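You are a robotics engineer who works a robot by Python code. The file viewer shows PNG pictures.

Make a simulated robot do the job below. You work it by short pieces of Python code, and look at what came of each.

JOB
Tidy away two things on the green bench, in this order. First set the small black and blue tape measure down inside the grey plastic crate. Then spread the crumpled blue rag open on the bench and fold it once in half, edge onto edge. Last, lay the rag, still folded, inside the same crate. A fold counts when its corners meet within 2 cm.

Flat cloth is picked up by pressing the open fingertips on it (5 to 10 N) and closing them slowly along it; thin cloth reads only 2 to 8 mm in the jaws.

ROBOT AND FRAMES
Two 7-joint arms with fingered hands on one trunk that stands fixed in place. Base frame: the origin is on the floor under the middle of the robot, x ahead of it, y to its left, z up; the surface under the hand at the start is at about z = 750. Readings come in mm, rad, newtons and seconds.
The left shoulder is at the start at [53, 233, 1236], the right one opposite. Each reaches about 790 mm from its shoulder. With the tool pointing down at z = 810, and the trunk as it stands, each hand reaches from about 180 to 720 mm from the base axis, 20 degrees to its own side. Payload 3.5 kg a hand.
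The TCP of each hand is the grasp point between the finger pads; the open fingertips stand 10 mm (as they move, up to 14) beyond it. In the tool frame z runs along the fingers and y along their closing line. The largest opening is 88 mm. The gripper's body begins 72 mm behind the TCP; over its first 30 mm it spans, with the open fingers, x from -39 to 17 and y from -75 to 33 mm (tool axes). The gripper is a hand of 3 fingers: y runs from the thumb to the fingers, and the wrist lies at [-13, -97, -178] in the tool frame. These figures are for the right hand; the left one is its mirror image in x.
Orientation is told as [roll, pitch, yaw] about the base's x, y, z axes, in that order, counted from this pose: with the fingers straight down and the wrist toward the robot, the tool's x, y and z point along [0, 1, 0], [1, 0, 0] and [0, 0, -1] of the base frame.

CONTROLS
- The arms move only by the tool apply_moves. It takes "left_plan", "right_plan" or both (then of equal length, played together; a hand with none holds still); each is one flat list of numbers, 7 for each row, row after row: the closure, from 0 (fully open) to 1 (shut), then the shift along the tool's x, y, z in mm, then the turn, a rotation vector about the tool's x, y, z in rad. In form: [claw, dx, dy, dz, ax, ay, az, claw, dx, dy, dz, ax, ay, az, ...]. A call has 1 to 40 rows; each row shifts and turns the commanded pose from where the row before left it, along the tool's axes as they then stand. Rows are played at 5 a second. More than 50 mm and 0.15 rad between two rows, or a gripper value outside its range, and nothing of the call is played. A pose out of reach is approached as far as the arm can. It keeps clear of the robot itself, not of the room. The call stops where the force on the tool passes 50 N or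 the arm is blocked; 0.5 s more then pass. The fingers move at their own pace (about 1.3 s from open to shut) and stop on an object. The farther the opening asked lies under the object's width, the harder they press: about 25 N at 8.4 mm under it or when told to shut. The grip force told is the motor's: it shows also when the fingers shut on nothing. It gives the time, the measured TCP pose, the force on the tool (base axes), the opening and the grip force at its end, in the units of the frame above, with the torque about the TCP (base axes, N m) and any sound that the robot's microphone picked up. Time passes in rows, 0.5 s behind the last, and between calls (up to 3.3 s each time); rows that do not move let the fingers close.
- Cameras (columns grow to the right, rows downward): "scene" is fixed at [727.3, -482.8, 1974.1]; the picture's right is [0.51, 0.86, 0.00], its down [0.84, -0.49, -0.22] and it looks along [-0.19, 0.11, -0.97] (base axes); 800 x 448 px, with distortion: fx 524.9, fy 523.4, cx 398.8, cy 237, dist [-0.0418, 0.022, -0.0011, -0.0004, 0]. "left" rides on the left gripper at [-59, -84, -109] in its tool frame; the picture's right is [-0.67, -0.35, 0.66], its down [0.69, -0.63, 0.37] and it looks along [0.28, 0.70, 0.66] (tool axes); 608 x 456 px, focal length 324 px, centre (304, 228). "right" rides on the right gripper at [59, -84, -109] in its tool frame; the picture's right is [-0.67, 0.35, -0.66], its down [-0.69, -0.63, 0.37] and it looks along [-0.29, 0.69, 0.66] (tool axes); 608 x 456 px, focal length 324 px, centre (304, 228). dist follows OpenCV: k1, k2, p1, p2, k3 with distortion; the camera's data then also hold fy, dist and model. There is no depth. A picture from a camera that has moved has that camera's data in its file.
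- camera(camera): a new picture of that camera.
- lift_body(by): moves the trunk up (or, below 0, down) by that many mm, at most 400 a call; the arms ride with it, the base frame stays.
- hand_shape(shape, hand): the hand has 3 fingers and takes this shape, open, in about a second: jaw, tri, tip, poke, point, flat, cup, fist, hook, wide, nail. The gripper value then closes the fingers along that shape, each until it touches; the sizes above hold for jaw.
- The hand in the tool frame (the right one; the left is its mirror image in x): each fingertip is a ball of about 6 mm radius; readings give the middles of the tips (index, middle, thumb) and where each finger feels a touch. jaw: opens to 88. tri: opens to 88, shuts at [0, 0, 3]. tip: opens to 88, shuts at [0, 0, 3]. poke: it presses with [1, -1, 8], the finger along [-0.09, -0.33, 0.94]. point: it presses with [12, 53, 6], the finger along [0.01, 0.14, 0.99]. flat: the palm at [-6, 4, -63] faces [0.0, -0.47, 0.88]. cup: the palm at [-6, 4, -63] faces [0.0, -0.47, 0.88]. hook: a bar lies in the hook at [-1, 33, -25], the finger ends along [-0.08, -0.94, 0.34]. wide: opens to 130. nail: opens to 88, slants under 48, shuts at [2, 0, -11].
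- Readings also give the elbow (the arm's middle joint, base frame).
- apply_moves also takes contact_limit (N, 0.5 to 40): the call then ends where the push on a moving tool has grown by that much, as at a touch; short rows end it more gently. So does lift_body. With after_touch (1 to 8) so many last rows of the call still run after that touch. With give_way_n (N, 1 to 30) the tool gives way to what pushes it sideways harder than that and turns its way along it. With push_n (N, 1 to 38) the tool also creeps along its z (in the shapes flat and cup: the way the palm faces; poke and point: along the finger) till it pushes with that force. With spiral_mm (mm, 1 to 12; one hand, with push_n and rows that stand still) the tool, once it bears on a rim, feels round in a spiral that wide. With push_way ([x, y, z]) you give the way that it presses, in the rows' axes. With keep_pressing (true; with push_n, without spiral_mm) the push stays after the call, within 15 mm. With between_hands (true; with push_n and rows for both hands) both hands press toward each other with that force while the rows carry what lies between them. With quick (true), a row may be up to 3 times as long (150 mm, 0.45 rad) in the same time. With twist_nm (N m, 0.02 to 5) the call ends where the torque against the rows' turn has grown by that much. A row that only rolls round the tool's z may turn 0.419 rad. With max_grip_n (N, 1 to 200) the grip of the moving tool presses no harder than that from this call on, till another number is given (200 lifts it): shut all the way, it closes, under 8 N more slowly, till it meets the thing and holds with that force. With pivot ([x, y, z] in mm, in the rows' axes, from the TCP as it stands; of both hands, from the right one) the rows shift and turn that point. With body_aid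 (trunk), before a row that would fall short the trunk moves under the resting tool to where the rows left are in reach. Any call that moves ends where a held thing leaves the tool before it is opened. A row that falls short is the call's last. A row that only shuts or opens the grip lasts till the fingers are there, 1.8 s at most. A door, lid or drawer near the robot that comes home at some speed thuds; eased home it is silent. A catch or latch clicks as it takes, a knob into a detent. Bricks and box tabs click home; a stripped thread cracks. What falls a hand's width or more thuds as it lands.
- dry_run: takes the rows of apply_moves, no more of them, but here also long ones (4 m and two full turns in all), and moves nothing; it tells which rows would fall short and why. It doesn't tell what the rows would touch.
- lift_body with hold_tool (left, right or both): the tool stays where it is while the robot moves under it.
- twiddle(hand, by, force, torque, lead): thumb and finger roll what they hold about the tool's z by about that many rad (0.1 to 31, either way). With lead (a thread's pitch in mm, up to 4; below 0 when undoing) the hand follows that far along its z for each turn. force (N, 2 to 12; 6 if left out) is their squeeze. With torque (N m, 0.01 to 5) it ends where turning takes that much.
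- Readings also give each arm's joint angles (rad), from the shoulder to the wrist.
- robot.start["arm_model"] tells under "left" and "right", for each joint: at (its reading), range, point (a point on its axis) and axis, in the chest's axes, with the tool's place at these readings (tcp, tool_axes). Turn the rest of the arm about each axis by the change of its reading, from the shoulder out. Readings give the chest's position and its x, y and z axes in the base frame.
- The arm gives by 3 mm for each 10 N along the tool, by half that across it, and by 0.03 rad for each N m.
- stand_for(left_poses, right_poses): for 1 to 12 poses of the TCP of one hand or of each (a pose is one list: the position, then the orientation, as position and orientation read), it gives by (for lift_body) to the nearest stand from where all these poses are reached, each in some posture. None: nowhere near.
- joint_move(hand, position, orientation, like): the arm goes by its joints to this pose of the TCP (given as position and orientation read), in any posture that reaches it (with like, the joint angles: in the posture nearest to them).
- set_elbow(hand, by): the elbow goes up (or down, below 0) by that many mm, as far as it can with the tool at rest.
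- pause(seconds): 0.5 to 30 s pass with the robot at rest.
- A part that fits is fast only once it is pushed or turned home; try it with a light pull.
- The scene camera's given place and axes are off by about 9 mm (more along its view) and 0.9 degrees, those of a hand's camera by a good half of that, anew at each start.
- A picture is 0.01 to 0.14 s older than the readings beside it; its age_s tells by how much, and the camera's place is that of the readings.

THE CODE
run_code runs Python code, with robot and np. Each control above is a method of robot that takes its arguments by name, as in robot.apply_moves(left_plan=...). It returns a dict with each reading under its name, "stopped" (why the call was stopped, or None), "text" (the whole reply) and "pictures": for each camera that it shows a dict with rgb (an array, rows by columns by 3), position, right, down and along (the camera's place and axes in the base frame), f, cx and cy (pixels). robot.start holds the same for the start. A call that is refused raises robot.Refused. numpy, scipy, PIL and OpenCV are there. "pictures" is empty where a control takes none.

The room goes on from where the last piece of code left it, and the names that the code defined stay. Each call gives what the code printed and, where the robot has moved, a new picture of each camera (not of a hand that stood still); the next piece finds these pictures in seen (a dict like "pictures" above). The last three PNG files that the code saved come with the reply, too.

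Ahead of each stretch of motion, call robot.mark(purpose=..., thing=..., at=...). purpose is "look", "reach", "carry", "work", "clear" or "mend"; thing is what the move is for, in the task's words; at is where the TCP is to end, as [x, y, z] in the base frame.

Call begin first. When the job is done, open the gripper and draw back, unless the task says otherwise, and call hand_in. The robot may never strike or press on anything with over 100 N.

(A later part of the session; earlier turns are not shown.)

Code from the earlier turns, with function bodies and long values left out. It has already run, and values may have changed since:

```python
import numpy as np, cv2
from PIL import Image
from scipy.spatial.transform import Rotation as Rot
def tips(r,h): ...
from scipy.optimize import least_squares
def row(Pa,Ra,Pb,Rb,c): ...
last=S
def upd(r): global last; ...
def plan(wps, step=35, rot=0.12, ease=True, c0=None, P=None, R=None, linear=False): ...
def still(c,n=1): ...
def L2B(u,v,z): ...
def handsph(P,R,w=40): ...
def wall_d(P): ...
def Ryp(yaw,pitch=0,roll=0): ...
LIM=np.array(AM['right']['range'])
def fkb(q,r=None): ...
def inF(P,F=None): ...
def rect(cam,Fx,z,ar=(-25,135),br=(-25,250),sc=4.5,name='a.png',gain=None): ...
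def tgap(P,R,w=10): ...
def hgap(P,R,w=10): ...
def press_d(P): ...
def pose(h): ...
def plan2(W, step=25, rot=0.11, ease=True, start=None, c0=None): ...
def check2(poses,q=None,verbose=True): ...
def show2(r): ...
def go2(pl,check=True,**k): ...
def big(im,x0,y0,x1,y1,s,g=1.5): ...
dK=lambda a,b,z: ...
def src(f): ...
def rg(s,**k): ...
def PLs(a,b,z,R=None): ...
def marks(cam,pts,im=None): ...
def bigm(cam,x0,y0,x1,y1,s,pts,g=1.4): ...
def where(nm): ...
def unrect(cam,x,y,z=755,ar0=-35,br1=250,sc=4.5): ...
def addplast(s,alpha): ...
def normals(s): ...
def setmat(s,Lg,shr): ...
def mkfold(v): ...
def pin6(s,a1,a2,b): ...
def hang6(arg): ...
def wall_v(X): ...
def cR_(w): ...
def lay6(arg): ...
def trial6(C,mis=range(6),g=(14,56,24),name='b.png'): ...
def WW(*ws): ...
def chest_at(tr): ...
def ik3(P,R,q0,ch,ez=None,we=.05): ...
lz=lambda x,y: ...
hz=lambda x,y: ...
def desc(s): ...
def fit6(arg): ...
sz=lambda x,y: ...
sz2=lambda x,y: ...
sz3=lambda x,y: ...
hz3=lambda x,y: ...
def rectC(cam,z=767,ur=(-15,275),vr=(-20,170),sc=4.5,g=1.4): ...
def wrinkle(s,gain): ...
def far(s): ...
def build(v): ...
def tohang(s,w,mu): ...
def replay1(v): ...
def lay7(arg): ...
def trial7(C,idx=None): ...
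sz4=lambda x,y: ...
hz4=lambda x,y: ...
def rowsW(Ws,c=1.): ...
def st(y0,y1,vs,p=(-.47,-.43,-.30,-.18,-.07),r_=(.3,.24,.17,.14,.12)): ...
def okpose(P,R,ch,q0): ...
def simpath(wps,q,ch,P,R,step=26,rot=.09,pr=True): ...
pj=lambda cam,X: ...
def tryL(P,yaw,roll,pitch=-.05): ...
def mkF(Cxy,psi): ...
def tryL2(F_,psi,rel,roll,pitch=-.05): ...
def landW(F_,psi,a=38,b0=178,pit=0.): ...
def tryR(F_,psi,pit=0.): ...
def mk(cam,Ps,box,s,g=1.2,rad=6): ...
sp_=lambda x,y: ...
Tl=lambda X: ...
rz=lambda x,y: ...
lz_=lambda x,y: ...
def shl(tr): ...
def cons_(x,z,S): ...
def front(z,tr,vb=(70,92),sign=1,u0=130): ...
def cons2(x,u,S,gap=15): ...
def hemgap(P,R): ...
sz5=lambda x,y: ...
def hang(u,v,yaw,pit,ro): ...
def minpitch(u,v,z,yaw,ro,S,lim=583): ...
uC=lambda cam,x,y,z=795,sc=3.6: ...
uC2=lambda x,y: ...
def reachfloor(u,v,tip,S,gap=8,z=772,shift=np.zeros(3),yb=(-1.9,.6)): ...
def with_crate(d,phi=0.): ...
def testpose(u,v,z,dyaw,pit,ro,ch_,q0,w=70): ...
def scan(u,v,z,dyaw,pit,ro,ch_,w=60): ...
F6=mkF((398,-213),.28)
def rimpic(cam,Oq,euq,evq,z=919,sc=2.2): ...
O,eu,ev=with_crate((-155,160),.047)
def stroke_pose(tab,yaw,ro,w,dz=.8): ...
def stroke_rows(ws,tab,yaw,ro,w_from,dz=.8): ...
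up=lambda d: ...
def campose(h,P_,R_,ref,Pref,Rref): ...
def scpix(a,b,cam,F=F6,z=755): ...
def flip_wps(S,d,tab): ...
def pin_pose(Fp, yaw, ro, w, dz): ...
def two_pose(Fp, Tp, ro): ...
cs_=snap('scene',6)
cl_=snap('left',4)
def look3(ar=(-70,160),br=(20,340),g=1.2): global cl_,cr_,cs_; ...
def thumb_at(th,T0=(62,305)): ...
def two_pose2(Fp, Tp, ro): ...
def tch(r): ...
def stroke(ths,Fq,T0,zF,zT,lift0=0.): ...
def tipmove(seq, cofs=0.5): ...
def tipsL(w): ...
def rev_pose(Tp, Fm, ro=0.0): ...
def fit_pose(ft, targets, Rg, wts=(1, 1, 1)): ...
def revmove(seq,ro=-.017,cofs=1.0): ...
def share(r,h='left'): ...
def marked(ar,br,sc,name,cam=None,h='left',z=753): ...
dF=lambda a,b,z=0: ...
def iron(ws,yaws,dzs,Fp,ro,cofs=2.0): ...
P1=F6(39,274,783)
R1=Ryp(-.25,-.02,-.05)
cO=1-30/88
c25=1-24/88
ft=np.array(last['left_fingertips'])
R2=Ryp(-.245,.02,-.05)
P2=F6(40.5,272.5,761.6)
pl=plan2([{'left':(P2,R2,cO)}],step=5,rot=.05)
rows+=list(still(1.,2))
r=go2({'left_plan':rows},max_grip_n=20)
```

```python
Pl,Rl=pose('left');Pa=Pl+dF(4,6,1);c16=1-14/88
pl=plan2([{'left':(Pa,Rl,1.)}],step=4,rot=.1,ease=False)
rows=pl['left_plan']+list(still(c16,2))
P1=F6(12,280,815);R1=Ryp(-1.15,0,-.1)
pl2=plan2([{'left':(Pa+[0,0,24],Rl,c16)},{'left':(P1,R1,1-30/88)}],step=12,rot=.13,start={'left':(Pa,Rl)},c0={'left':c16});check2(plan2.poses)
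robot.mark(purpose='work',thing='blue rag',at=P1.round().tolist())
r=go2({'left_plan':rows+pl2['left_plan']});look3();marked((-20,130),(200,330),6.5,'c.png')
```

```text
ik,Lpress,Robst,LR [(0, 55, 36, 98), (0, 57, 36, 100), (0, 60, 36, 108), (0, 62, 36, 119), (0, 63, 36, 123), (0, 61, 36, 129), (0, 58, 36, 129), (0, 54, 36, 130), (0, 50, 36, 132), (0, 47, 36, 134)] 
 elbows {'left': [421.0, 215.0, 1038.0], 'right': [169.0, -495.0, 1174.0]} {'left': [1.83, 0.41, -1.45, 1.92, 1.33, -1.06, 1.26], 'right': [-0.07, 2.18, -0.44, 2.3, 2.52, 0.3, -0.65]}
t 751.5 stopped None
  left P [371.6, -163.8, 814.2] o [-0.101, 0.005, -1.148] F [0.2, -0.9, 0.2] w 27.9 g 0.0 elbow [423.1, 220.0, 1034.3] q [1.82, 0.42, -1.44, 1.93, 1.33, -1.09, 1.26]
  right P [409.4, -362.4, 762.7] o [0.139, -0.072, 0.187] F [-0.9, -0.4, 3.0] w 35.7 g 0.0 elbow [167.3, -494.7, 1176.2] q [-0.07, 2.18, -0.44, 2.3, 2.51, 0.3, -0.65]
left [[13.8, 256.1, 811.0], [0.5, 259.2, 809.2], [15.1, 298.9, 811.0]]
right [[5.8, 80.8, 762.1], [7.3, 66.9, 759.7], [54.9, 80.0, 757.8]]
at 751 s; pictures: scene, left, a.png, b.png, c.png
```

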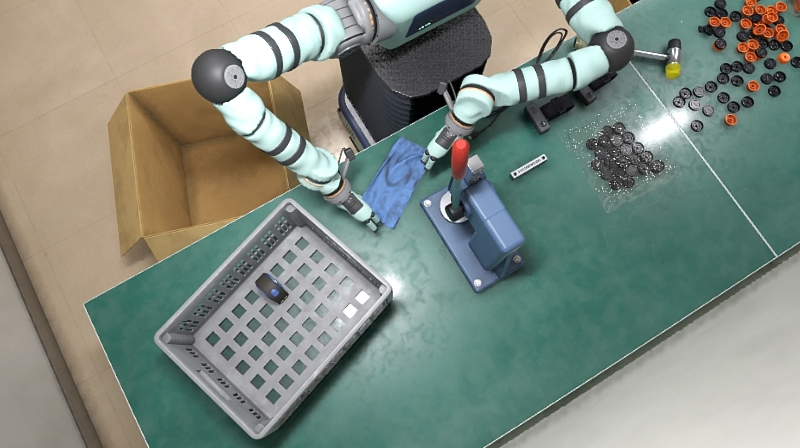

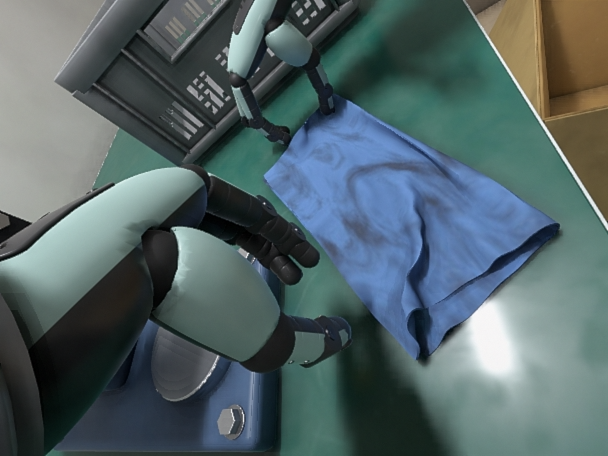

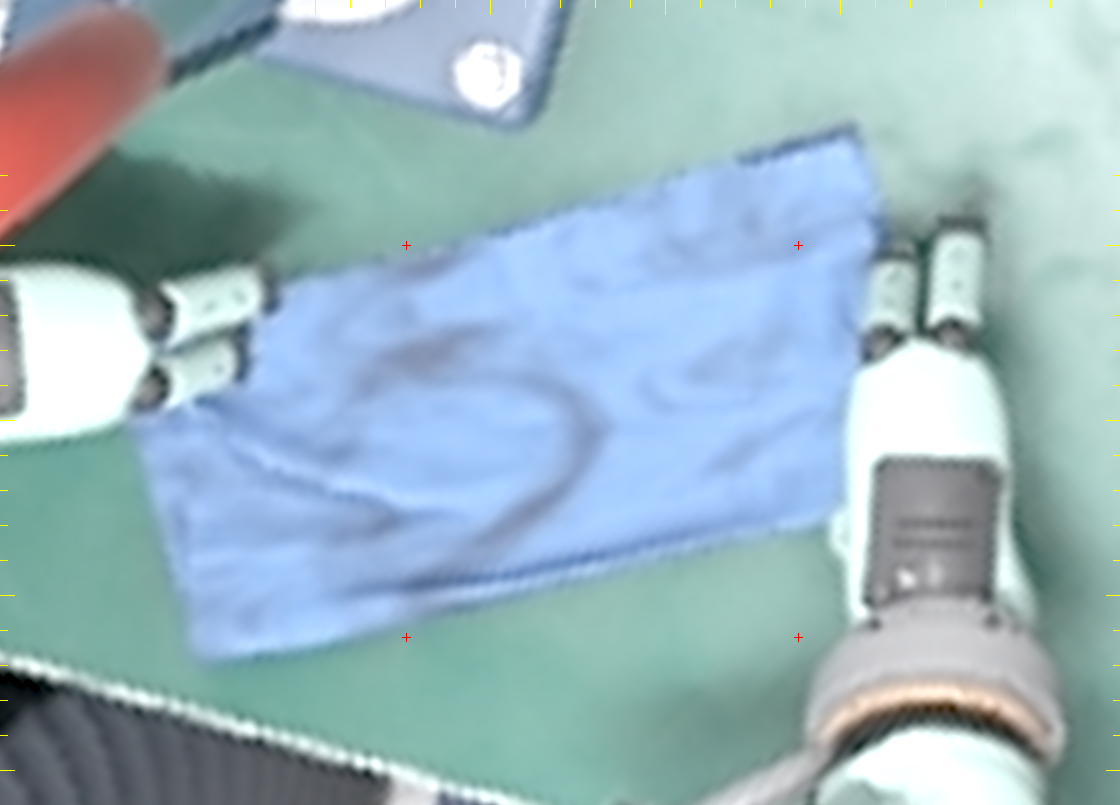

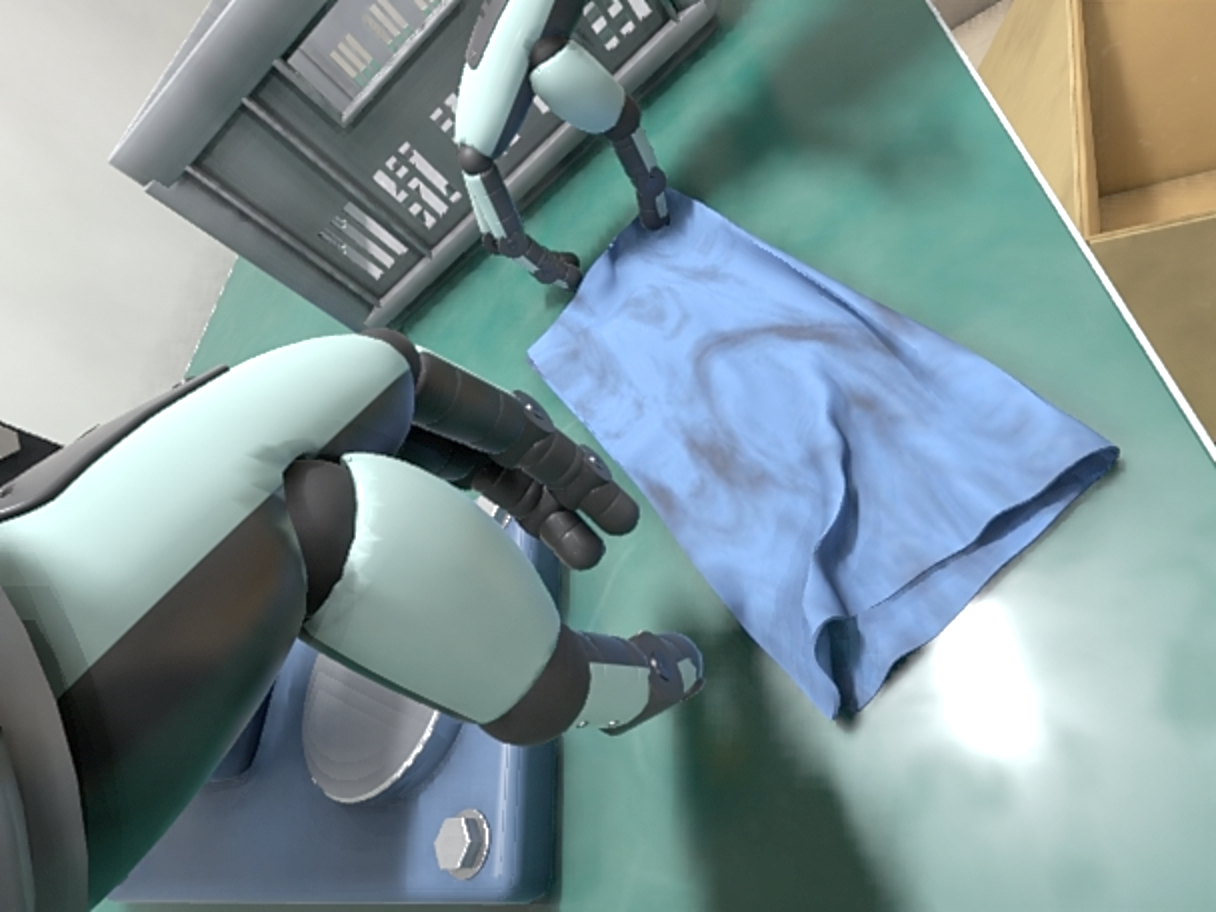

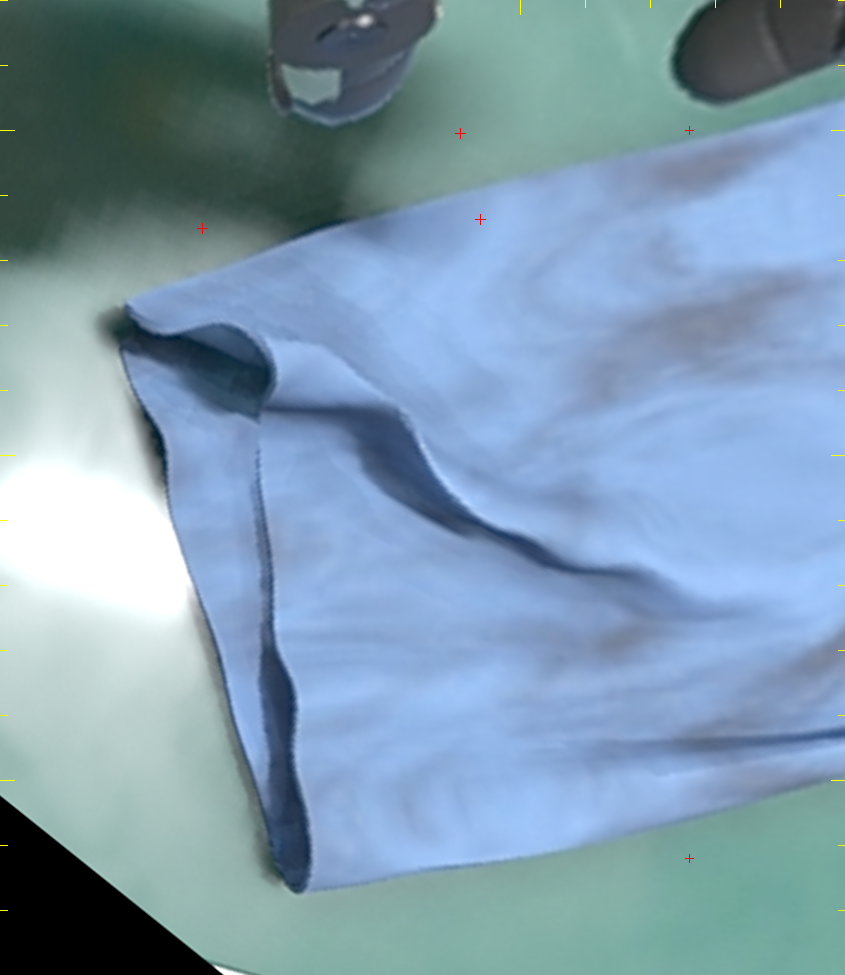

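```python
for f in (simpath,ik3,testpose,hgap,tgap,wall_d,rectC,L2B,plan): 
    try: src(f)
    except Exception as e: print(f,e)
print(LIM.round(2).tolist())
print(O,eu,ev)
Image.fromarray(big(cl_['rgb'],250,80,400,230,6,1.2)).save('b.png')
rect(cs_,F6,755,ar=(-60,110),br=(40,200),sc=6,name='a.png');
```

```text
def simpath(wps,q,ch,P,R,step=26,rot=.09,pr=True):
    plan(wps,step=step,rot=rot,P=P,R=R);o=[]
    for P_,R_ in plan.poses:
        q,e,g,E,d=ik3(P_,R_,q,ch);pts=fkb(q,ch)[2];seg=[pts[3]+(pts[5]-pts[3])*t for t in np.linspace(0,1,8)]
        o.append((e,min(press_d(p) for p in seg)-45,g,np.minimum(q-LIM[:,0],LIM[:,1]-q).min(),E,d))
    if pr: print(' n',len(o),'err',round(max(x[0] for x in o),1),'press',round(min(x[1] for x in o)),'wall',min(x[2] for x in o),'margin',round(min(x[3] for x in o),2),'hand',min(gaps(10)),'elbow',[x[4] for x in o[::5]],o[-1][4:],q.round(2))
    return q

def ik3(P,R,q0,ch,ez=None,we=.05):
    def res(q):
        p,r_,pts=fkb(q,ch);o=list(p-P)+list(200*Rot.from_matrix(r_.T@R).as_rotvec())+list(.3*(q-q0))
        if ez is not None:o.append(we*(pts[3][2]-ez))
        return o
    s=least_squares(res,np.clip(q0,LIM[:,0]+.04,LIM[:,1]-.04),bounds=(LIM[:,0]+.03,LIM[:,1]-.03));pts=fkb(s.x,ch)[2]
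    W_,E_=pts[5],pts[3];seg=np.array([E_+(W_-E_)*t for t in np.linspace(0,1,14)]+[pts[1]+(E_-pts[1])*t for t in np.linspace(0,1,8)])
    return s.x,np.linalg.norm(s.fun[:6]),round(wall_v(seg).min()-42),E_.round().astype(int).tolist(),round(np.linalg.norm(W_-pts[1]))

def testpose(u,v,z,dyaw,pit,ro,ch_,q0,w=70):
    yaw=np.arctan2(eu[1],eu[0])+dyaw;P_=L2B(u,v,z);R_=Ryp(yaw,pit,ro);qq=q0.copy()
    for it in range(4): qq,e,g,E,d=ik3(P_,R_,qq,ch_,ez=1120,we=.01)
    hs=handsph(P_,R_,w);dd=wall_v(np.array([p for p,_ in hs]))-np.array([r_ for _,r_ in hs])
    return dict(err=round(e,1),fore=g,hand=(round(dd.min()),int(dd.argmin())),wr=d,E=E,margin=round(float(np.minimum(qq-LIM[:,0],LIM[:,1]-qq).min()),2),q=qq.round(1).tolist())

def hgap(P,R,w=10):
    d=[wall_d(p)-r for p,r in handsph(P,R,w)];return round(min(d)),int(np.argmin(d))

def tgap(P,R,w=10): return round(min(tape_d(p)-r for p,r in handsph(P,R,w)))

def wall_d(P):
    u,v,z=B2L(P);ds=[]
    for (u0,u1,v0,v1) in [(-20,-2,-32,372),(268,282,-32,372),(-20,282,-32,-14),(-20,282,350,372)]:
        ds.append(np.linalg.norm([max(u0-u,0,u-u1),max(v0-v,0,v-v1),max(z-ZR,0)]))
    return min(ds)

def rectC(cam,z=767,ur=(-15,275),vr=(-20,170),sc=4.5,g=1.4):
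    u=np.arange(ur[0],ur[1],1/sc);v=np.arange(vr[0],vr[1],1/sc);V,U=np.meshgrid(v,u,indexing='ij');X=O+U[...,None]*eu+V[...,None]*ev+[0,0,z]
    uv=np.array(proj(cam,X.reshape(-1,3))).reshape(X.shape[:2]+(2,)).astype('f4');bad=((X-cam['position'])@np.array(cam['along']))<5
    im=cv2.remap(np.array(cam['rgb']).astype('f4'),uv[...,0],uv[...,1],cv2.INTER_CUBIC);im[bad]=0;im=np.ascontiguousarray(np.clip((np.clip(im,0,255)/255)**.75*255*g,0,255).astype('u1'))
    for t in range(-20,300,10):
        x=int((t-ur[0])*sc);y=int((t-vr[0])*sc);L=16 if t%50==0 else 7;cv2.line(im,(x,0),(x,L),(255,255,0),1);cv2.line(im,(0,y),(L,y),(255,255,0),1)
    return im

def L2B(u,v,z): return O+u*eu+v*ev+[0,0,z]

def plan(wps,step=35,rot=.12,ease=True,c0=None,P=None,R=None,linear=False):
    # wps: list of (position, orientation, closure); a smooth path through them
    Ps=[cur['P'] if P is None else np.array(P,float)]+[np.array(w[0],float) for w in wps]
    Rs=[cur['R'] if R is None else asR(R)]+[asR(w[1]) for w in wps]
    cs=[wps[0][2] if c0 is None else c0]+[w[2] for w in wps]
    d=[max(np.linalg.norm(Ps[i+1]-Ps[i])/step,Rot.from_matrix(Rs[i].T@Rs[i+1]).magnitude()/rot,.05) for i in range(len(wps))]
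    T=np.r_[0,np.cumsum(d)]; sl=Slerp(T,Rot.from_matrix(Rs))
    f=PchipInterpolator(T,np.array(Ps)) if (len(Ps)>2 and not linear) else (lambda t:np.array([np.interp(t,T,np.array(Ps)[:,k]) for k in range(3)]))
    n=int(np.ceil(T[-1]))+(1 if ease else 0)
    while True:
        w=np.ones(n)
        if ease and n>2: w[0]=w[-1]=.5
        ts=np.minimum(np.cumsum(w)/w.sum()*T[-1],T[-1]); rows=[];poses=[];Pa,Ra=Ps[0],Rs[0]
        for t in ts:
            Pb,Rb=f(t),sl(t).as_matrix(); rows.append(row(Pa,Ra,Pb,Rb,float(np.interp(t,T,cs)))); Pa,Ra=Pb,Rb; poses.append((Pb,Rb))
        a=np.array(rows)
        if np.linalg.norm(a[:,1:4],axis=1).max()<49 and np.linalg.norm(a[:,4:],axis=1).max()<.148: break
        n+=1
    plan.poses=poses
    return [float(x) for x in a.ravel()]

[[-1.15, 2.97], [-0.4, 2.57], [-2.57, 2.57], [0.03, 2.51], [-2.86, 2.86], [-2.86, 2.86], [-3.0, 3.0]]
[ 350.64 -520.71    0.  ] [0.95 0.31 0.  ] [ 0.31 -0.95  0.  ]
at 751 s; pictures: b.png, a.png
```

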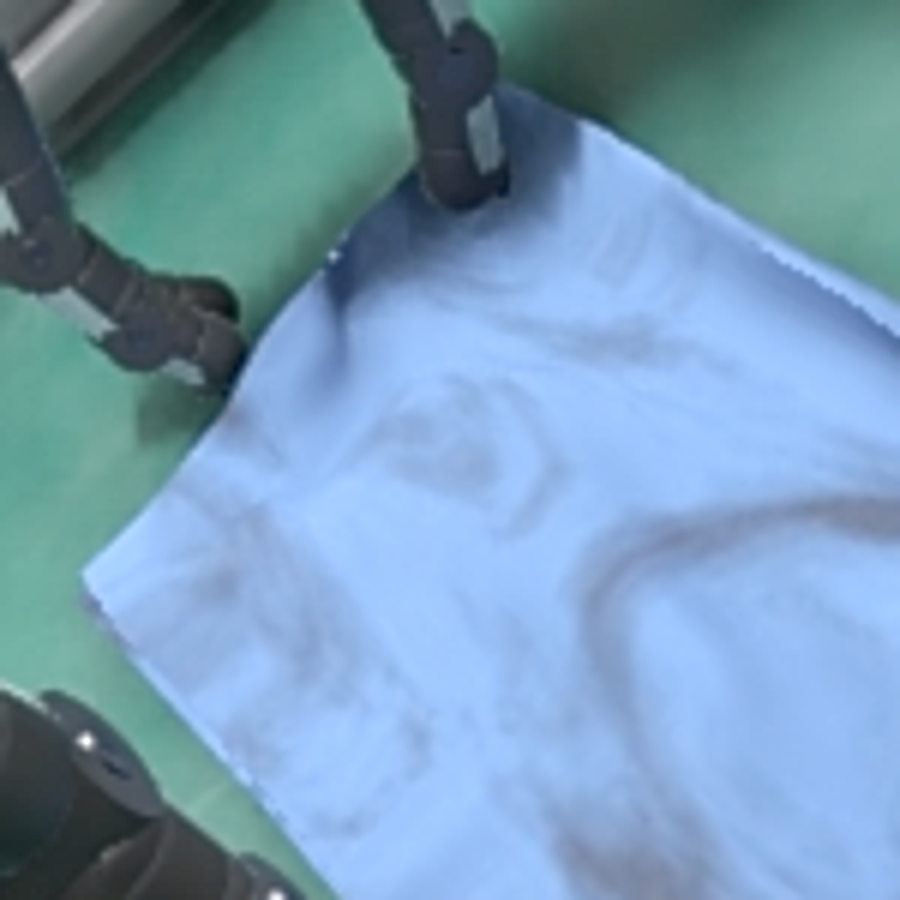

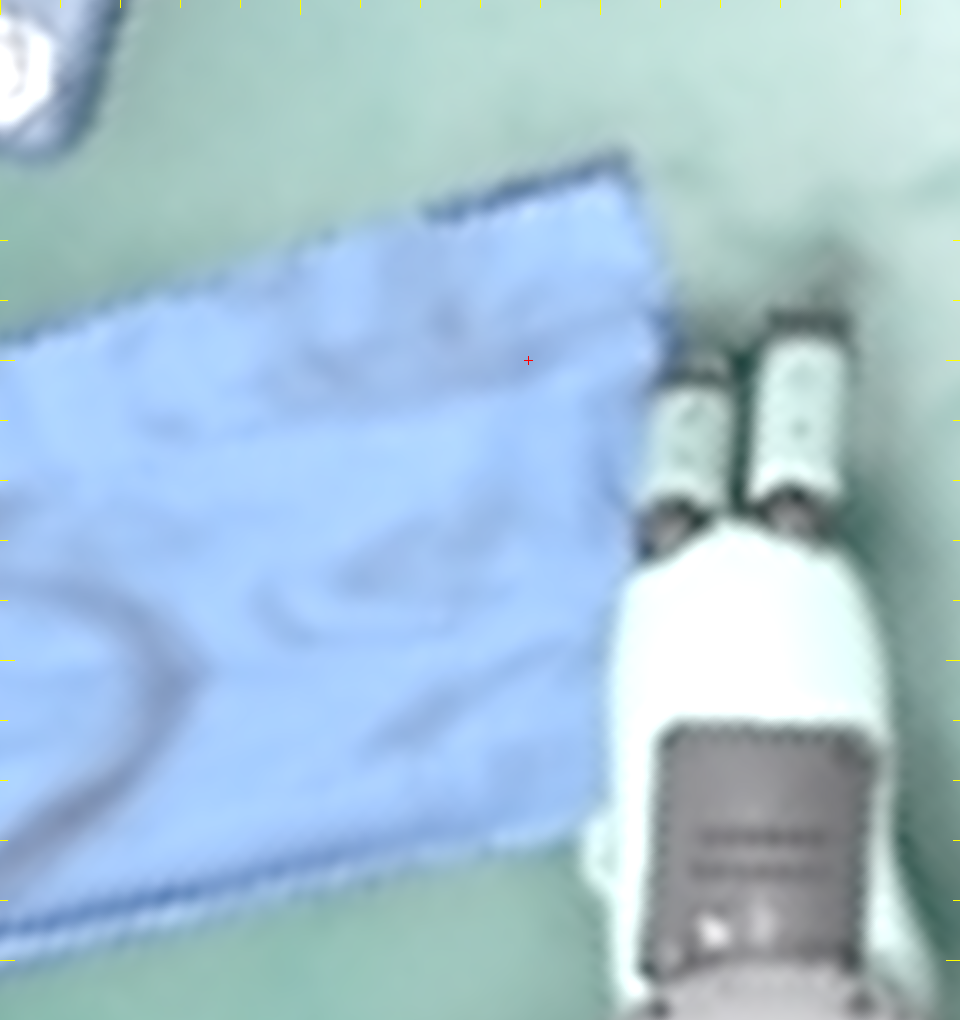

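```python
ch={k:last[k] for k in ('chest position','chest axes')};q0=np.array(last['right_joint angles']);Pr,Rr=pose('right')
evh=np.arctan2(ev[1],ev[0]);cP=1-38/130
Pp=F6(13.4,115,761);Rp=Ryp(.54,-.01,.0)
q1=simpath([(Pr+[0,0,25],Rr,cP),(Pp+[0,0,22],Rp,cP),(Pp,Rp,cP)],q0,ch,Pr,Rr)
Pl1=Pp+dF(5,25,110);Pl2=np.array([430,-380,1010.]);
for name,w in {'a':[(Pl1,Ryp(.5,0,0),1),(Pl2,Ryp(.2,0,0),1),(np.array([470,-470,1125.]),Ryp(-.6,-.1,0),1),(L2B(150,200,1125),Ryp(evh-.1,0,.1),1),(L2B(185,250,1000),Ryp(evh-.2,.12,.2),1),(L2B(185,250,945),Ryp(evh-.2,.12,.2),1),(L2B(143,250,884),Ryp(evh-.2,.1,.12),1),(L2B(78,250,830),Ryp(evh-.2,.08,0),1),(L2B(55,250,780),Ryp(evh-.2,.05,-.1),1)]}.items():
    q=q1.copy();P_,R_=Pp,Rp
    for wp in w:
        q=simpath([wp],q,ch,P_,R_);P_,R_=wp[0],wp[1]
```

```text
n 8 err 0.0 press 186 wall 39 margin 0.2 hand 37 elbow [[166, -490, 1183], [202, -462, 1203]] ([219, -464, 1187], 304) [-0.43  2.34 -0.04  2.26  2.45  0.24 -0.72]
 n 6 err 0.0 press 176 wall 68 margin 0.04 hand 55 elbow [[214, -460, 1197], [147, -422, 1265]] ([147, -422, 1265], 254) [ 0.27  2.53 -0.41  2.45  2.63 -0.02 -0.51]
 n 8 err 0.0 press 178 wall 148 margin 0.03 hand 84 elbow [[137, -422, 1267], [67, -434, 1257]] ([59, -435, 1255], 326) [ 0.84  2.54 -0.62  2.17  2.59 -0.72  0.11]
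 n 10 err 0.0 press 183 wall 243 margin 0.03 hand 102 elbow [[58, -435, 1254], [61, -431, 1258]] ([83, -424, 1267], 410) [ 0.68  2.54 -0.3   1.8   2.29 -1.2   1.17]
 n 10 err 7.9 press 186 wall 223 margin 0.03 hand 125 elbow [[89, -423, 1268], [180, -416, 1260]] ([293, -410, 1171], 590) [-0.9   2.54  1.41  0.21  1.86 -1.74  1.3 ]
 n 7 err 26.9 press 216 wall 166 margin 0.03 hand 102 elbow [[295, -411, 1166], [302, -429, 1119]] ([301, -431, 1117], 590) [-1.12  2.54  0.74  0.27  2.56 -1.3   1.34]
 n 4 err 25.8 press 235 wall 154 margin 0.03 hand 76 elbow [[300, -433, 1116]] ([297, -437, 1113], 586) [-1.12  2.54  0.48  0.42  2.73 -1.12  1.33]
 n 4 err 20.6 press 242 wall 132 margin 0.03 hand 51 elbow [[296, -438, 1112]] ([292, -442, 1111], 579) [-1.12  2.54  0.23  0.58  2.83 -0.97  1.27]
 n 5 err 12.7 press 252 wall 82 margin 0.03 hand 39 elbow [[291, -443, 1111]] ([284, -450, 1111], 567) [-1.12  2.51  0.06  0.76  2.83 -0.82  1.19]
 n 4 err 23.8 press 256 wall 39 margin 0.03 hand 23 elbow [[286, -448, 1111]] ([287, -447, 1111], 550) [-1.12  2.53 -0.    0.93  2.62 -0.64  1.3 ]
at 751 s; pictures: none, as the robot has not moved
```

```python
def dry(wps,P=None,R=None):
    Pa,Ra=pose('right') if P is None else (P,R);rows=[]
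    for Pb,Rb,c in wps: rows+=list(row(Pa,Ra,Pb,Rb,c));Pa,Ra=Pb,Rb
    return robot.dry_run(right_plan=[float(x) for x in rows])['text']
pre=[(Pr+[0,0,25],Rr,cP),(Pp+[0,0,22],Rp,cP),(Pp,Rp,cP)]
print(dry(pre+w))
rng=np.random.default_rng(0)
for P_,R_ in ((L2B(185,250,945),Ryp(evh-.2,.12,.2)),(L2B(55,250,780),Ryp(evh-.2,.05,-.1)),(Pp,Rp)):
    sol=[]
    for i in range(25):
        qq=rng.uniform(LIM[:,0]+.3,LIM[:,1]-.3)
        for it in range(3): qq,e,g,E,d=ik3(P_,R_,qq,ch,ez=1100,we=.02)
        if e<1: sol.append((qq.round(1).tolist(),E,g,d))
    seen_=[]
    for s in sol:
        if not any(np.abs(np.array(s[0])-np.array(t[0])).max()<.4 for t in seen_): seen_.append(s);print(s)
    print()
```

```text
right hand would fall short: row 7, 8, 9, 10, 11, 12 (row 7: joint 2 at its end (1 is at the shoulder); short by 11.0 mm and 0.035 rad; another posture of the arm reaches the last pose; with body_aid the robot looks for a place from which the rows are in reach)
right fingertips at the last pose, as now bent (base frame): [[488.0, -765.0, 775.0], [474.0, -767.0, 777.0], [477.0, -717.0, 778.0]]
([1.8, 1.2, -1.7, 0.2, 2.1, -1.4, 1.3], [339, -437, 1088], 133, 590)
([1.7, 1.2, -1.1, 0.2, -2.4, 1.5, -2.7], [339, -437, 1087], 132, 590)
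([1.8, 1.0, 1.7, 0.2, -1.2, -1.4, 1.1], [339, -437, 1087], 132, 590)
([1.8, 1.2, -1.8, 0.2, -1.7, 1.4, -2.6], [339, -437, 1088], 133, 590)
([1.7, 1.1, 1.2, 0.2, 1.6, 1.5, -2.8], [338, -438, 1088], 132, 590)
([1.7, 1.1, 0.8, 0.2, -0.2, -1.5, 1.2], [338, -438, 1088], 133, 590)
([1.8, 1.0, 1.6, 0.2, 1.2, 1.4, -2.8], [339, -437, 1087], 132, 590)
([1.7, 1.2, -0.9, 0.2, 1.4, -1.5, 1.3], [340, -436, 1087], 132, 590)

([1.8, 1.4, -2.5, 0.9, 2.2, -0.9, 1.5], [281, -485, 1091], 45, 557)
([1.8, 1.4, -2.5, 0.9, -1.4, 0.9, -2.2], [281, -485, 1091], 45, 557)
([1.8, 0.9, 2.5, 0.9, -2.3, -0.7, 0.6], [366, -408, 1064], 49, 557)
([0.7, 1.1, 0.3, 0.9, 2.8, 1.8, -2.8], [244, -488, 925], -20, 558)
([1.8, 0.9, 2.5, 0.9, 0.4, 0.7, -2.9], [366, -408, 1064], 49, 557)

([0.5, 1.9, -0.7, 2.3, -2.3, 0.4, -2.6], [153, -528, 1105], 59, 289)
([1.0, 1.9, -1.3, 2.3, -2.3, 0.4, -2.6], [157, -526, 1110], 59, 284)
([0.2, 1.9, -0.5, 2.3, 1.1, -0.4, 0.7], [150, -529, 1099], 59, 292)
([0.9, 1.9, -1.1, 2.3, 1.0, -0.4, 0.8], [156, -527, 1109], 59, 285)
([2.1, 0.1, 2.5, 2.3, 1.6, 1.9, -0.1], [408, -157, 1100], 63, 290)
([0.4, 0.1, 0.7, 2.3, 1.9, -2.8, 0.5], [172, -265, 735], 63, 289)
([-0.1, 1.3, 0.1, 2.3, -2.3, 1.1, 3.0], [91, -531, 948], 50, 297)
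([0.4, 0.2, 0.6, 2.3, 2.8, 2.6, 1.5], [149, -302, 736], 63, 290)
([-1.1, 2.0, 0.8, 2.2, 1.0, -0.3, 0.8], [159, -519, 1118], 61, 314)
([-1.1, 2.0, 0.8, 2.2, -2.3, 0.3, -2.5], [159, -519, 1118], 61, 314)
at 751 s; pictures: scene
```

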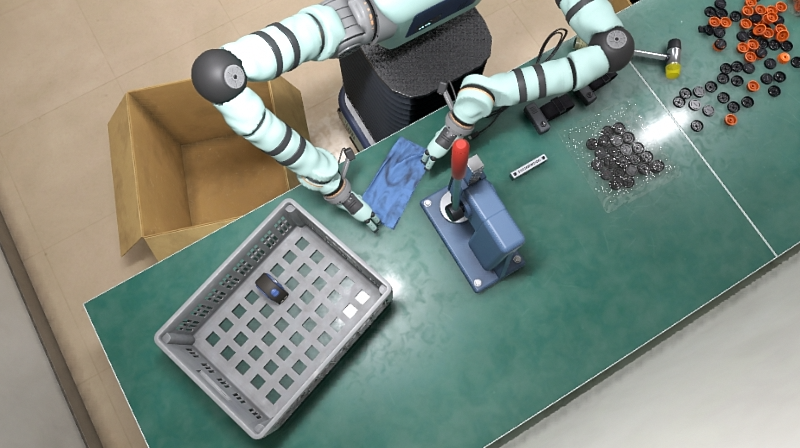

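```python
def path_w():
    return [(Pp+dF(0,20,100),Ryp(.5,0,0),1),(np.array([460,-340,1000.]),Ryp(.15,-.05,0),1),(np.array([490,-400,1120.]),Ryp(-.4,-.15,0),1),(L2B(150,130,1120),Ryp(evh+.1,-.05,.1),1),(L2B(170,235,1000),Ryp(evh-.2,.15,.2),1),(L2B(180,245,945),Ryp(evh-.2,.15,.2),1),(L2B(143,250,884),Ryp(evh-.2,.1,.12),1),(L2B(78,250,830),Ryp(evh-.2,.08,0),1),(L2B(55,250,780),Ryp(evh-.2,.05,-.1),1)]
cands=[]
for ez in (980,1020,1060):
    for seed in ([.2,1.5,-.3,2.3,1.0,-.7,.8],):
        qq=np.array(seed)
        for it in range(6): qq,e,g,E,d=ik3(Pp,Rp,qq,ch,ez=ez,we=.1)
        print('start',qq.round(2),round(e,1),g,E);cands.append(qq)
        q=qq.copy();P_,R_=Pp,Rp
        for wp in path_w():
            q=simpath([wp],q,ch,P_,R_);P_,R_=wp[0],wp[1]
```

```text
start [-0.07  1.42  0.08  2.28  1.41 -0.94  0.43] 0.0 50 [99, -538, 980]
 n 5 err 0.0 press 174 wall 56 margin 0.12 hand 56 elbow [[100, -540, 989]] ([109, -542, 1036], 268) [-0.15  1.57  0.46  2.4   1.7  -1.13  0.66]
 n 7 err 0.0 press 146 wall 120 margin 0.13 hand 76 elbow [[110, -542, 1040], [131, -534, 1092]] ([133, -532, 1098], 327) [-0.09  1.77  0.8   2.16  2.   -1.43  1.01]
 n 8 err 0.0 press 138 wall 195 margin 0.36 hand 75 elbow [[134, -531, 1101], [148, -514, 1145]] ([153, -506, 1161], 395) [-0.03  1.99  0.92  1.87  2.06 -1.82  1.53]
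 n 10 err 0.0 press 142 wall 241 margin 0.35 hand 77 elbow [[153, -506, 1161], [164, -497, 1172]] ([196, -471, 1195], 531) [-0.3   2.22  0.75  1.1   2.03 -1.73  1.61]
 n 8 err 15.4 press 226 wall 166 margin 0.03 hand 113 elbow [[200, -470, 1194], [302, -425, 1129]] ([300, -432, 1116], 590) [-1.12  2.54  0.72  0.23  2.66 -1.4   1.32]
 n 4 err 20.3 press 236 wall 154 margin 0.03 hand 81 elbow [[299, -433, 1115]] ([296, -437, 1113], 587) [-1.12  2.54  0.45  0.4   2.8  -1.16  1.31]
 n 4 err 18.6 press 243 wall 132 margin 0.03 hand 51 elbow [[296, -438, 1112]] ([292, -442, 1111], 579) [-1.12  2.54  0.23  0.58  2.83 -0.97  1.27]
 n 5 err 12.7 press 252 wall 82 margin 0.03 hand 39 elbow [[291, -443, 1111]] ([284, -450, 1111], 567) [-1.12  2.51  0.06  0.76  2.83 -0.82  1.19]
 n 4 err 23.8 press 256 wall 39 margin 0.03 hand 23 elbow [[286, -448, 1111]] ([287, -447, 1111], 550) [-1.12  2.53 -0.    0.93  2.62 -0.64  1.3 ]
start [-0.09  1.56  0.01  2.28  1.36 -0.77  0.48] 0.0 51 [112, -542, 1020]
 n 5 err 0.0 press 174 wall 58 margin 0.12 hand 56 elbow [[112, -542, 1030]] ([108, -541, 1054], 269) [-0.24  1.63  0.51  2.39  1.69 -1.05  0.65]
 n 7 err 0.0 press 146 wall 124 margin 0.13 hand 76 elbow [[109, -541, 1056], [128, -533, 1097]] ([131, -531, 1103], 328) [-0.17  1.78  0.86  2.16  1.99 -1.41  1.01]
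 n 8 err 0.0 press 138 wall 198 margin 0.37 hand 75 elbow [[132, -530, 1105], [148, -514, 1145]] ([154, -506, 1160], 396) [-0.1   1.99  0.99  1.87  2.06 -1.83  1.53]
 n 10 err 0.0 press 142 wall 241 margin 0.36 hand 77 elbow [[154, -506, 1160], [165, -498, 1170]] ([197, -473, 1191], 531) [-0.34  2.21  0.82  1.1   2.01 -1.76  1.62]
 n 8 err 15.4 press 226 wall 166 margin 0.03 hand 113 elbow [[201, -472, 1190], [302, -425, 1128]] ([300, -432, 1116], 590) [-1.12  2.54  0.72  0.23  2.66 -1.4   1.32]
 n 4 err 20.3 press 236 wall 154 margin 0.03 hand 81 elbow [[299, -433, 1115]] ([296, -437, 1113], 587) [-1.12  2.54  0.45  0.4   2.8  -1.16  1.31]
 n 4 err 18.6 press 243 wall 132 margin 0.03 hand 51 elbow [[296, -438, 1112]] ([292, -442, 1111], 579) [-1.12  2.54  0.23  0.58  2.83 -0.97  1.27]
 n 5 err 12.7 press 252 wall 82 margin 0.03 hand 39 elbow [[291, -443, 1111]] ([284, -450, 1111], 567) [-1.12  2.51  0.06  0.76  2.83 -0.82  1.19]
 n 4 err 23.8 press 256 wall 39 margin 0.03 hand 23 elbow [[286, -448, 1111]] ([287, -447, 1111], 550) [-1.12  2.53 -0.    0.93  2.62 -0.64  1.3 ]
start [-0.07  1.72 -0.08  2.28  1.28 -0.6   0.55] 0.0 54 [129, -539, 1060]
 n 5 err 0.0 press 174 wall 63 margin 0.13 hand 56 elbow [[129, -537, 1072]] ([108, -540, 1065], 270) [-0.31  1.66  0.56  2.39  1.68 -1.    0.64]
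 n 7 err 0.0 press 146 wall 126 margin 0.14 hand 76 elbow [[108, -540, 1066], [127, -532, 1100]] ([130, -530, 1105], 329) [-0.23  1.79  0.91  2.16  1.99 -1.4   1.  ]
 n 8 err 0.0 press 138 wall 200 margin 0.37 hand 75 elbow [[131, -530, 1108], [148, -514, 1145]] ([154, -506, 1160], 396) [-0.15  1.99  1.05  1.86  2.05 -1.83  1.53]
 n 10 err 0.0 press 142 wall 240 margin 0.37 hand 77 elbow [[154, -506, 1159], [166, -498, 1168]] ([197, -474, 1189], 531) [-0.38  2.2   0.88  1.09  2.   -1.77  1.62]
 n 8 err 15.4 press 226 wall 166 margin 0.03 hand 113 elbow [[202, -473, 1188], [302, -425, 1128]] ([300, -432, 1116], 590) [-1.12  2.54  0.72  0.23  2.66 -1.4   1.32]
 n 4 err 20.3 press 236 wall 154 margin 0.03 hand 81 elbow [[299, -433, 1115]] ([296, -437, 1113], 587) [-1.12  2.54  0.45  0.4   2.8  -1.16  1.31]
 n 4 err 18.6 press 243 wall 132 margin 0.03 hand 51 elbow [[296, -438, 1112]] ([292, -442, 1111], 579) [-1.12  2.54  0.23  0.58  2.83 -0.97  1.27]
 n 5 err 12.7 press 252 wall 82 margin 0.03 hand 39 elbow [[291, -443, 1111]] ([284, -450, 1111], 567) [-1.12  2.51  0.06  0.76  2.83 -0.82  1.19]
 n 4 err 23.8 press 256 wall 39 margin 0.03 hand 23 elbow [[286, -448, 1111]] ([287, -447, 1111], 550) [-1.12  2.53 -0.    0.93  2.62 -0.64  1.3 ]
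at 751 s; pictures: none, as the robot has not moved
```

```python
def ikq1(P,R,q0,q1):
    def res(q):
        p,r_,pts=fkb(q,ch);return list(p-P)+list(200*Rot.from_matrix(r_.T@R).as_rotvec())+list(.05*(q-q0))+[20*(q[0]-q1)]
    s=least_squares(res,np.clip(q0,LIM[:,0]+.04,LIM[:,1]-.04),bounds=(LIM[:,0]+.03,LIM[:,1]-.03));return s.x,np.linalg.norm(s.fun[:6]),fkb(s.x,ch)[2][3].round()
for q1_ in (1.0,1.4,1.8):
    qq,e,E=ikq1(Pp,Rp,np.array([q1_,1.87,-.3-q1_,2.3,1.0,-.4,.8]),q1_);print('start',qq.round(2),round(e,1),E)
    q=qq.copy();P_,R_=Pp,Rp
    for wp in path_w():
        q=simpath([wp],q,ch,P_,R_);P_,R_=wp[0],wp[1]
```

```text
start [ 1.    1.9  -1.28  2.34  1.01 -0.39  0.76] 0.0 [ 157. -526. 1110.]
 n 5 err 0.0 press 174 wall 67 margin 0.04 hand 56 elbow [[152, -525, 1117]] ([118, -514, 1154], 248) [ 1.17  2.09 -1.1   2.47  1.59 -0.61  0.59]
 n 7 err 0.0 press 146 wall 139 margin 0.05 hand 76 elbow [[114, -513, 1157], [104, -509, 1166]] ([107, -509, 1165], 306) [ 1.31  2.11 -0.77  2.25  2.02 -1.09  0.87]
 n 8 err 0.0 press 138 wall 217 margin 0.28 hand 75 elbow [[107, -509, 1166], [146, -515, 1149]] ([174, -515, 1139], 374) [ 1.46  1.84 -0.48  1.97  2.09 -1.99  1.61]
 n 10 err 0.0 press 142 wall 178 margin 0.57 hand 77 elbow [[172, -515, 1139], [191, -514, 1130]] ([232, -503, 1121], 509) [ 1.57  1.64 -0.61  1.26  1.78 -2.25  1.8 ]
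 n 8 err 0.0 press 244 wall 137 margin 0.4 hand 113 elbow [[234, -503, 1118], [279, -485, 1094]] ([312, -460, 1100], 586) [ 1.66  1.33 -0.71  0.43  1.4  -1.76  1.49]
 n 4 err 0.0 press 239 wall 123 margin 0.29 hand 81 elbow [[313, -460, 1095]] ([325, -453, 1079], 589) [ 1.59  1.27 -0.73  0.33  1.37 -1.59  1.41]
 n 4 err 0.0 press 256 wall 84 margin 0.4 hand 51 elbow [[313, -465, 1068]] ([276, -493, 1040], 573) [ 1.24  1.4  -0.71  0.68  1.47 -1.56  1.55]
 n 5 err 0.0 press 303 wall 61 margin 0.68 hand 39 elbow [[269, -497, 1038]] ([228, -517, 1032], 556) [ 0.96  1.52 -0.72  0.88  1.55 -1.48  1.59]
 n 4 err 0.0 press 339 wall 21 margin 0.83 hand 23 elbow [[228, -517, 1029]] ([228, -516, 1013], 557) [ 0.89  1.48 -0.77  0.87  1.48 -1.43  1.59]
start [ 1.4   1.9  -1.71  2.34  0.97 -0.38  0.78] 0.0 [ 159. -526. 1112.]
 n 5 err 0.0 press 174 wall 67 margin 0.04 hand 56 elbow [[153, -525, 1117]] ([114, -521, 1138], 246) [ 1.58  2.07 -1.51  2.48  1.58 -0.69  0.6 ]
 n 7 err 0.0 press 146 wall 139 margin 0.04 hand 76 elbow [[111, -520, 1139], [111, -519, 1144]] ([114, -519, 1144], 302) [ 1.78  2.06 -1.19  2.27  1.99 -1.2   0.92]
 n 8 err 0.0 press 138 wall 221 margin 0.26 hand 75 elbow [[115, -519, 1144], [148, -516, 1148]] ([165, -513, 1150], 368) [ 1.92  1.88 -0.99  1.99  2.06 -1.91  1.58]
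 n 10 err 0.0 press 142 wall 204 margin 0.55 hand 77 elbow [[164, -513, 1150], [180, -512, 1147]] ([215, -502, 1145], 506) [ 1.89  1.72 -1.08  1.28  1.83 -2.09  1.76]
 n 8 err 0.0 press 244 wall 154 margin 0.4 hand 113 elbow [[218, -502, 1144], [269, -486, 1119]] ([307, -461, 1111], 586) [ 1.76  1.38 -1.14  0.44  1.69 -1.67  1.49]
 n 4 err 0.0 press 241 wall 130 margin 0.3 hand 81 elbow [[308, -462, 1107]] ([322, -454, 1086], 588) [ 1.66  1.3  -1.15  0.34  1.69 -1.52  1.41]
 n 4 err 0.0 press 258 wall 105 margin 0.41 hand 51 elbow [[309, -466, 1081]] ([275, -492, 1065], 572) [ 1.42  1.47 -1.18  0.69  1.71 -1.42  1.55]
 n 5 err 0.0 press 302 wall 71 margin 0.69 hand 39 elbow [[268, -496, 1064]] ([234, -514, 1061], 555) [ 1.23  1.59 -1.24  0.89  1.72 -1.33  1.58]
 n 4 err 0.0 press 335 wall 30 margin 0.85 hand 23 elbow [[234, -514, 1058]] ([238, -513, 1042], 556) [ 1.15  1.55 -1.29  0.88  1.67 -1.27  1.59]
start [ 1.8   1.9  -2.13  2.33  0.92 -0.37  0.8 ] 0.0 [ 161. -524. 1116.]
 n 5 err 0.0 press 174 wall 67 margin 0.04 hand 56 elbow [[153, -525, 1118]] ([111, -525, 1122], 247) [ 1.98  2.08 -1.9   2.47  1.56 -0.76  0.6 ]
 n 7 err 0.0 press 146 wall 139 margin 0.05 hand 76 elbow [[108, -525, 1122], [116, -524, 1129]] ([119, -523, 1131], 300) [ 2.18  2.06 -1.58  2.27  1.95 -1.27  0.95]
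 n 8 err 0.0 press 138 wall 214 margin 0.26 hand 75 elbow [[120, -523, 1131], [148, -517, 1147]] ([161, -512, 1155], 366) [ 2.32  1.89 -1.4   2.    2.04 -1.89  1.57]
 n 10 err 0.0 press 142 wall 221 margin 0.54 hand 77 elbow [[161, -513, 1154], [175, -510, 1155]] ([207, -499, 1162], 505) [ 2.22  1.74 -1.5   1.28  1.86 -1.99  1.74]
 n 8 err 0.0 press 245 wall 166 margin 0.41 hand 113 elbow [[209, -499, 1161], [264, -482, 1139]] ([304, -460, 1123], 585) [ 1.89  1.39 -1.54  0.44  1.94 -1.58  1.47]
 n 4 err 0.0 press 239 wall 136 margin 0.3 hand 81 elbow [[306, -460, 1119]] ([322, -453, 1093], 588) [ 1.75  1.32 -1.53  0.34  1.97 -1.45  1.4 ]
 n 4 err 0.0 press 256 wall 117 margin 0.41 hand 51 elbow [[309, -464, 1093]] ([278, -488, 1084], 572) [ 1.62  1.48 -1.6   0.69  1.89 -1.31  1.53]
 n 5 err 0.0 press 296 wall 77 margin 0.69 hand 39 elbow [[272, -492, 1084]] ([242, -508, 1080], 554) [ 1.49  1.61 -1.66  0.89  1.84 -1.22  1.56]
 n 4 err 0.0 press 327 wall 36 margin 0.85 hand 23 elbow [[242, -508, 1078]] ([249, -507, 1061], 556) [ 1.4   1.55 -1.72  0.88  1.8  -1.15  1.57]
at 751 s; pictures: none, as the robot has not moved
```

```python
Pa=F6(22,100,820);Ra=Ryp(.35,-.03,.08);Ph=Pp+[0,0,45]
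qa=simpath([(Pr+[0,0,25],Rr,cP),(Pa,Ra,cP)],q0,ch,Pr,Rr)
qb,e,E=ikq1(Ph,Rp,np.array([1.5,1.9,-1.8,2.34,.96,-.38,.79]),1.5);print(qb.round(2),e,E)
for t in np.linspace(0,1,11):
    q=qa+(qb-qa)*t;p,r_,pts=fkb(q,ch);seg=np.array([pts[3]+(pts[5]-pts[3])*s for s in np.linspace(0,1,10)])
    print(round(t,1),p.round(),'tilt',round(np.arccos(-r_[2,2]),2),'wall',hgap(p,r_,38),'fore',round(wall_v(seg).min()-42),'press',round(min(press_d(c)-rr for c,rr in handsph(p,r_,38))))
```

```text
n 4 err 0.0 press 206 wall 39 margin 0.16 hand 37 elbow [[167, -490, 1183]] ([163, -462, 1222], 279) [ 0.13  2.35 -0.48  2.35  2.52  0.1  -0.53]
[ 1.5   2.   -1.66  2.39  1.35 -0.48  0.52] 3.706822125336694e-05 [ 133. -524. 1128.]
0.0 [ 411. -338.  820.] tilt 0.09 wall (59, 2) fore 76 press 82
0.1 [ 408. -342.  826.] tilt 0.1 wall (54, 2) fore 74 press 87
0.2 [ 405. -344.  828.] tilt 0.12 wall (52, 2) fore 72 press 90
0.3 [ 401. -344.  828.] tilt 0.13 wall (50, 2) fore 69 press 90
0.4 [ 399. -343.  827.] tilt 0.14 wall (50, 2) fore 67 press 88
0.5 [ 397. -340.  823.] tilt 0.14 wall (51, 2) fore 66 press 85
0.6 [ 397. -337.  819.] tilt 0.13 wall (54, 2) fore 65 press 80
0.7 [ 399. -333.  815.] tilt 0.11 wall (57, 2) fore 66 press 74
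0.8 [ 402. -329.  811.] tilt 0.08 wall (61, 1) fore 69 press 68
0.9 [ 408. -325.  808.] tilt 0.05 wall (66, 1) fore 73 press 62
1.0 [ 415. -321.  806.] tilt 0.01 wall (72, 1) fore 79 press 58
at 751 s; pictures: none, as the robot has not moved
```

```python
cLo=1-40/88
W=[{'left':(np.array([368,-150,880.]),Ryp(-1.12,-.03,-.07),cLo),'right':(Pr+[0,0,24],Rr,cP)},{'left':(np.array([400,-40,985.]),Ryp(-1.,-.15,0),cLo),'right':(Pa,Ra,cP)}]
pl=plan2(W,step=28,rot=.1);check2(plan2.poses)
robot.mark(purpose='reach',thing='blue rag',at=Ph.round().tolist())
r=go2(pl)
r=robot.joint_move(hand='right',position=[float(x) for x in Ph],orientation=[0.,-.01,.54],like=[float(x) for x in qb]);upd(r);show2(r)
look3()
```

```text
ik,Lpress,Robst,LR [(0, 55, 35, 132), (0, 66, 38, 137), (0, 67, 38, 143), (0, 68, 39, 156), (0, 67, 41, 172), (0, 65, 44, 192), (0, 65, 49, 215), (0, 72, 55, 240), (0, 79, 59, 253)] 
 elbows {'left': [379.0, 355.0, 1146.0], 'right': [163.0, -462.0, 1223.0]} {'left': [2.03, 0.97, -1.21, 2.3, 1.63, -1.19, 1.31], 'right': [0.13, 2.35, -0.48, 2.35, 2.52, 0.1, -0.52]}
t 753.8 stopped None
  left P [397.5, -38.8, 986.7] o [0.001, -0.153, -1.001] F [0.0, -0.3, -0.2] w 37.5 g 0.0 elbow [377.3, 357.3, 1152.6] q [2.04, 0.98, -1.2, 2.31, 1.64, -1.19, 1.32]
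  right P [410.3, -339.6, 818.8] o [0.08, -0.031, 0.349] F [0.1, -0.3, -0.1] w 37.3 g 0.1 elbow [158.7, -459.3, 1225.6] q [0.17, 2.36, -0.52, 2.37, 2.47, 0.1, -0.48]
t 756.0 stopped None
  left P [397.5, -39.1, 986.5] o [0.001, -0.152, -1.001] F [0.2, 1.0, 0.2] w 37.5 g 0.1 elbow [377.3, 357.3, 1152.6] q [2.04, 0.98, -1.2, 2.31, 1.64, -1.19, 1.32]
  right P [415.4, -321.6, 804.9] o [-0.001, -0.01, 0.535] F [0.7, -0.9, -0.8] w 37.3 g 0.0 elbow [128.6, -522.0, 1130.9] q [1.41, 2.01, -1.56, 2.4, 1.35, -0.48, 0.54]
left [[-49.7, 365.2, 985.8], [-63.0, 368.1, 986.9], [-40.1, 415.4, 981.2]]
right [[-9.7, 126.3, 802.5], [-13.1, 112.2, 802.8], [38.5, 108.8, 801.9]]
at 756 s; pictures: scene, right, left, a.png, b.png, c.png
```

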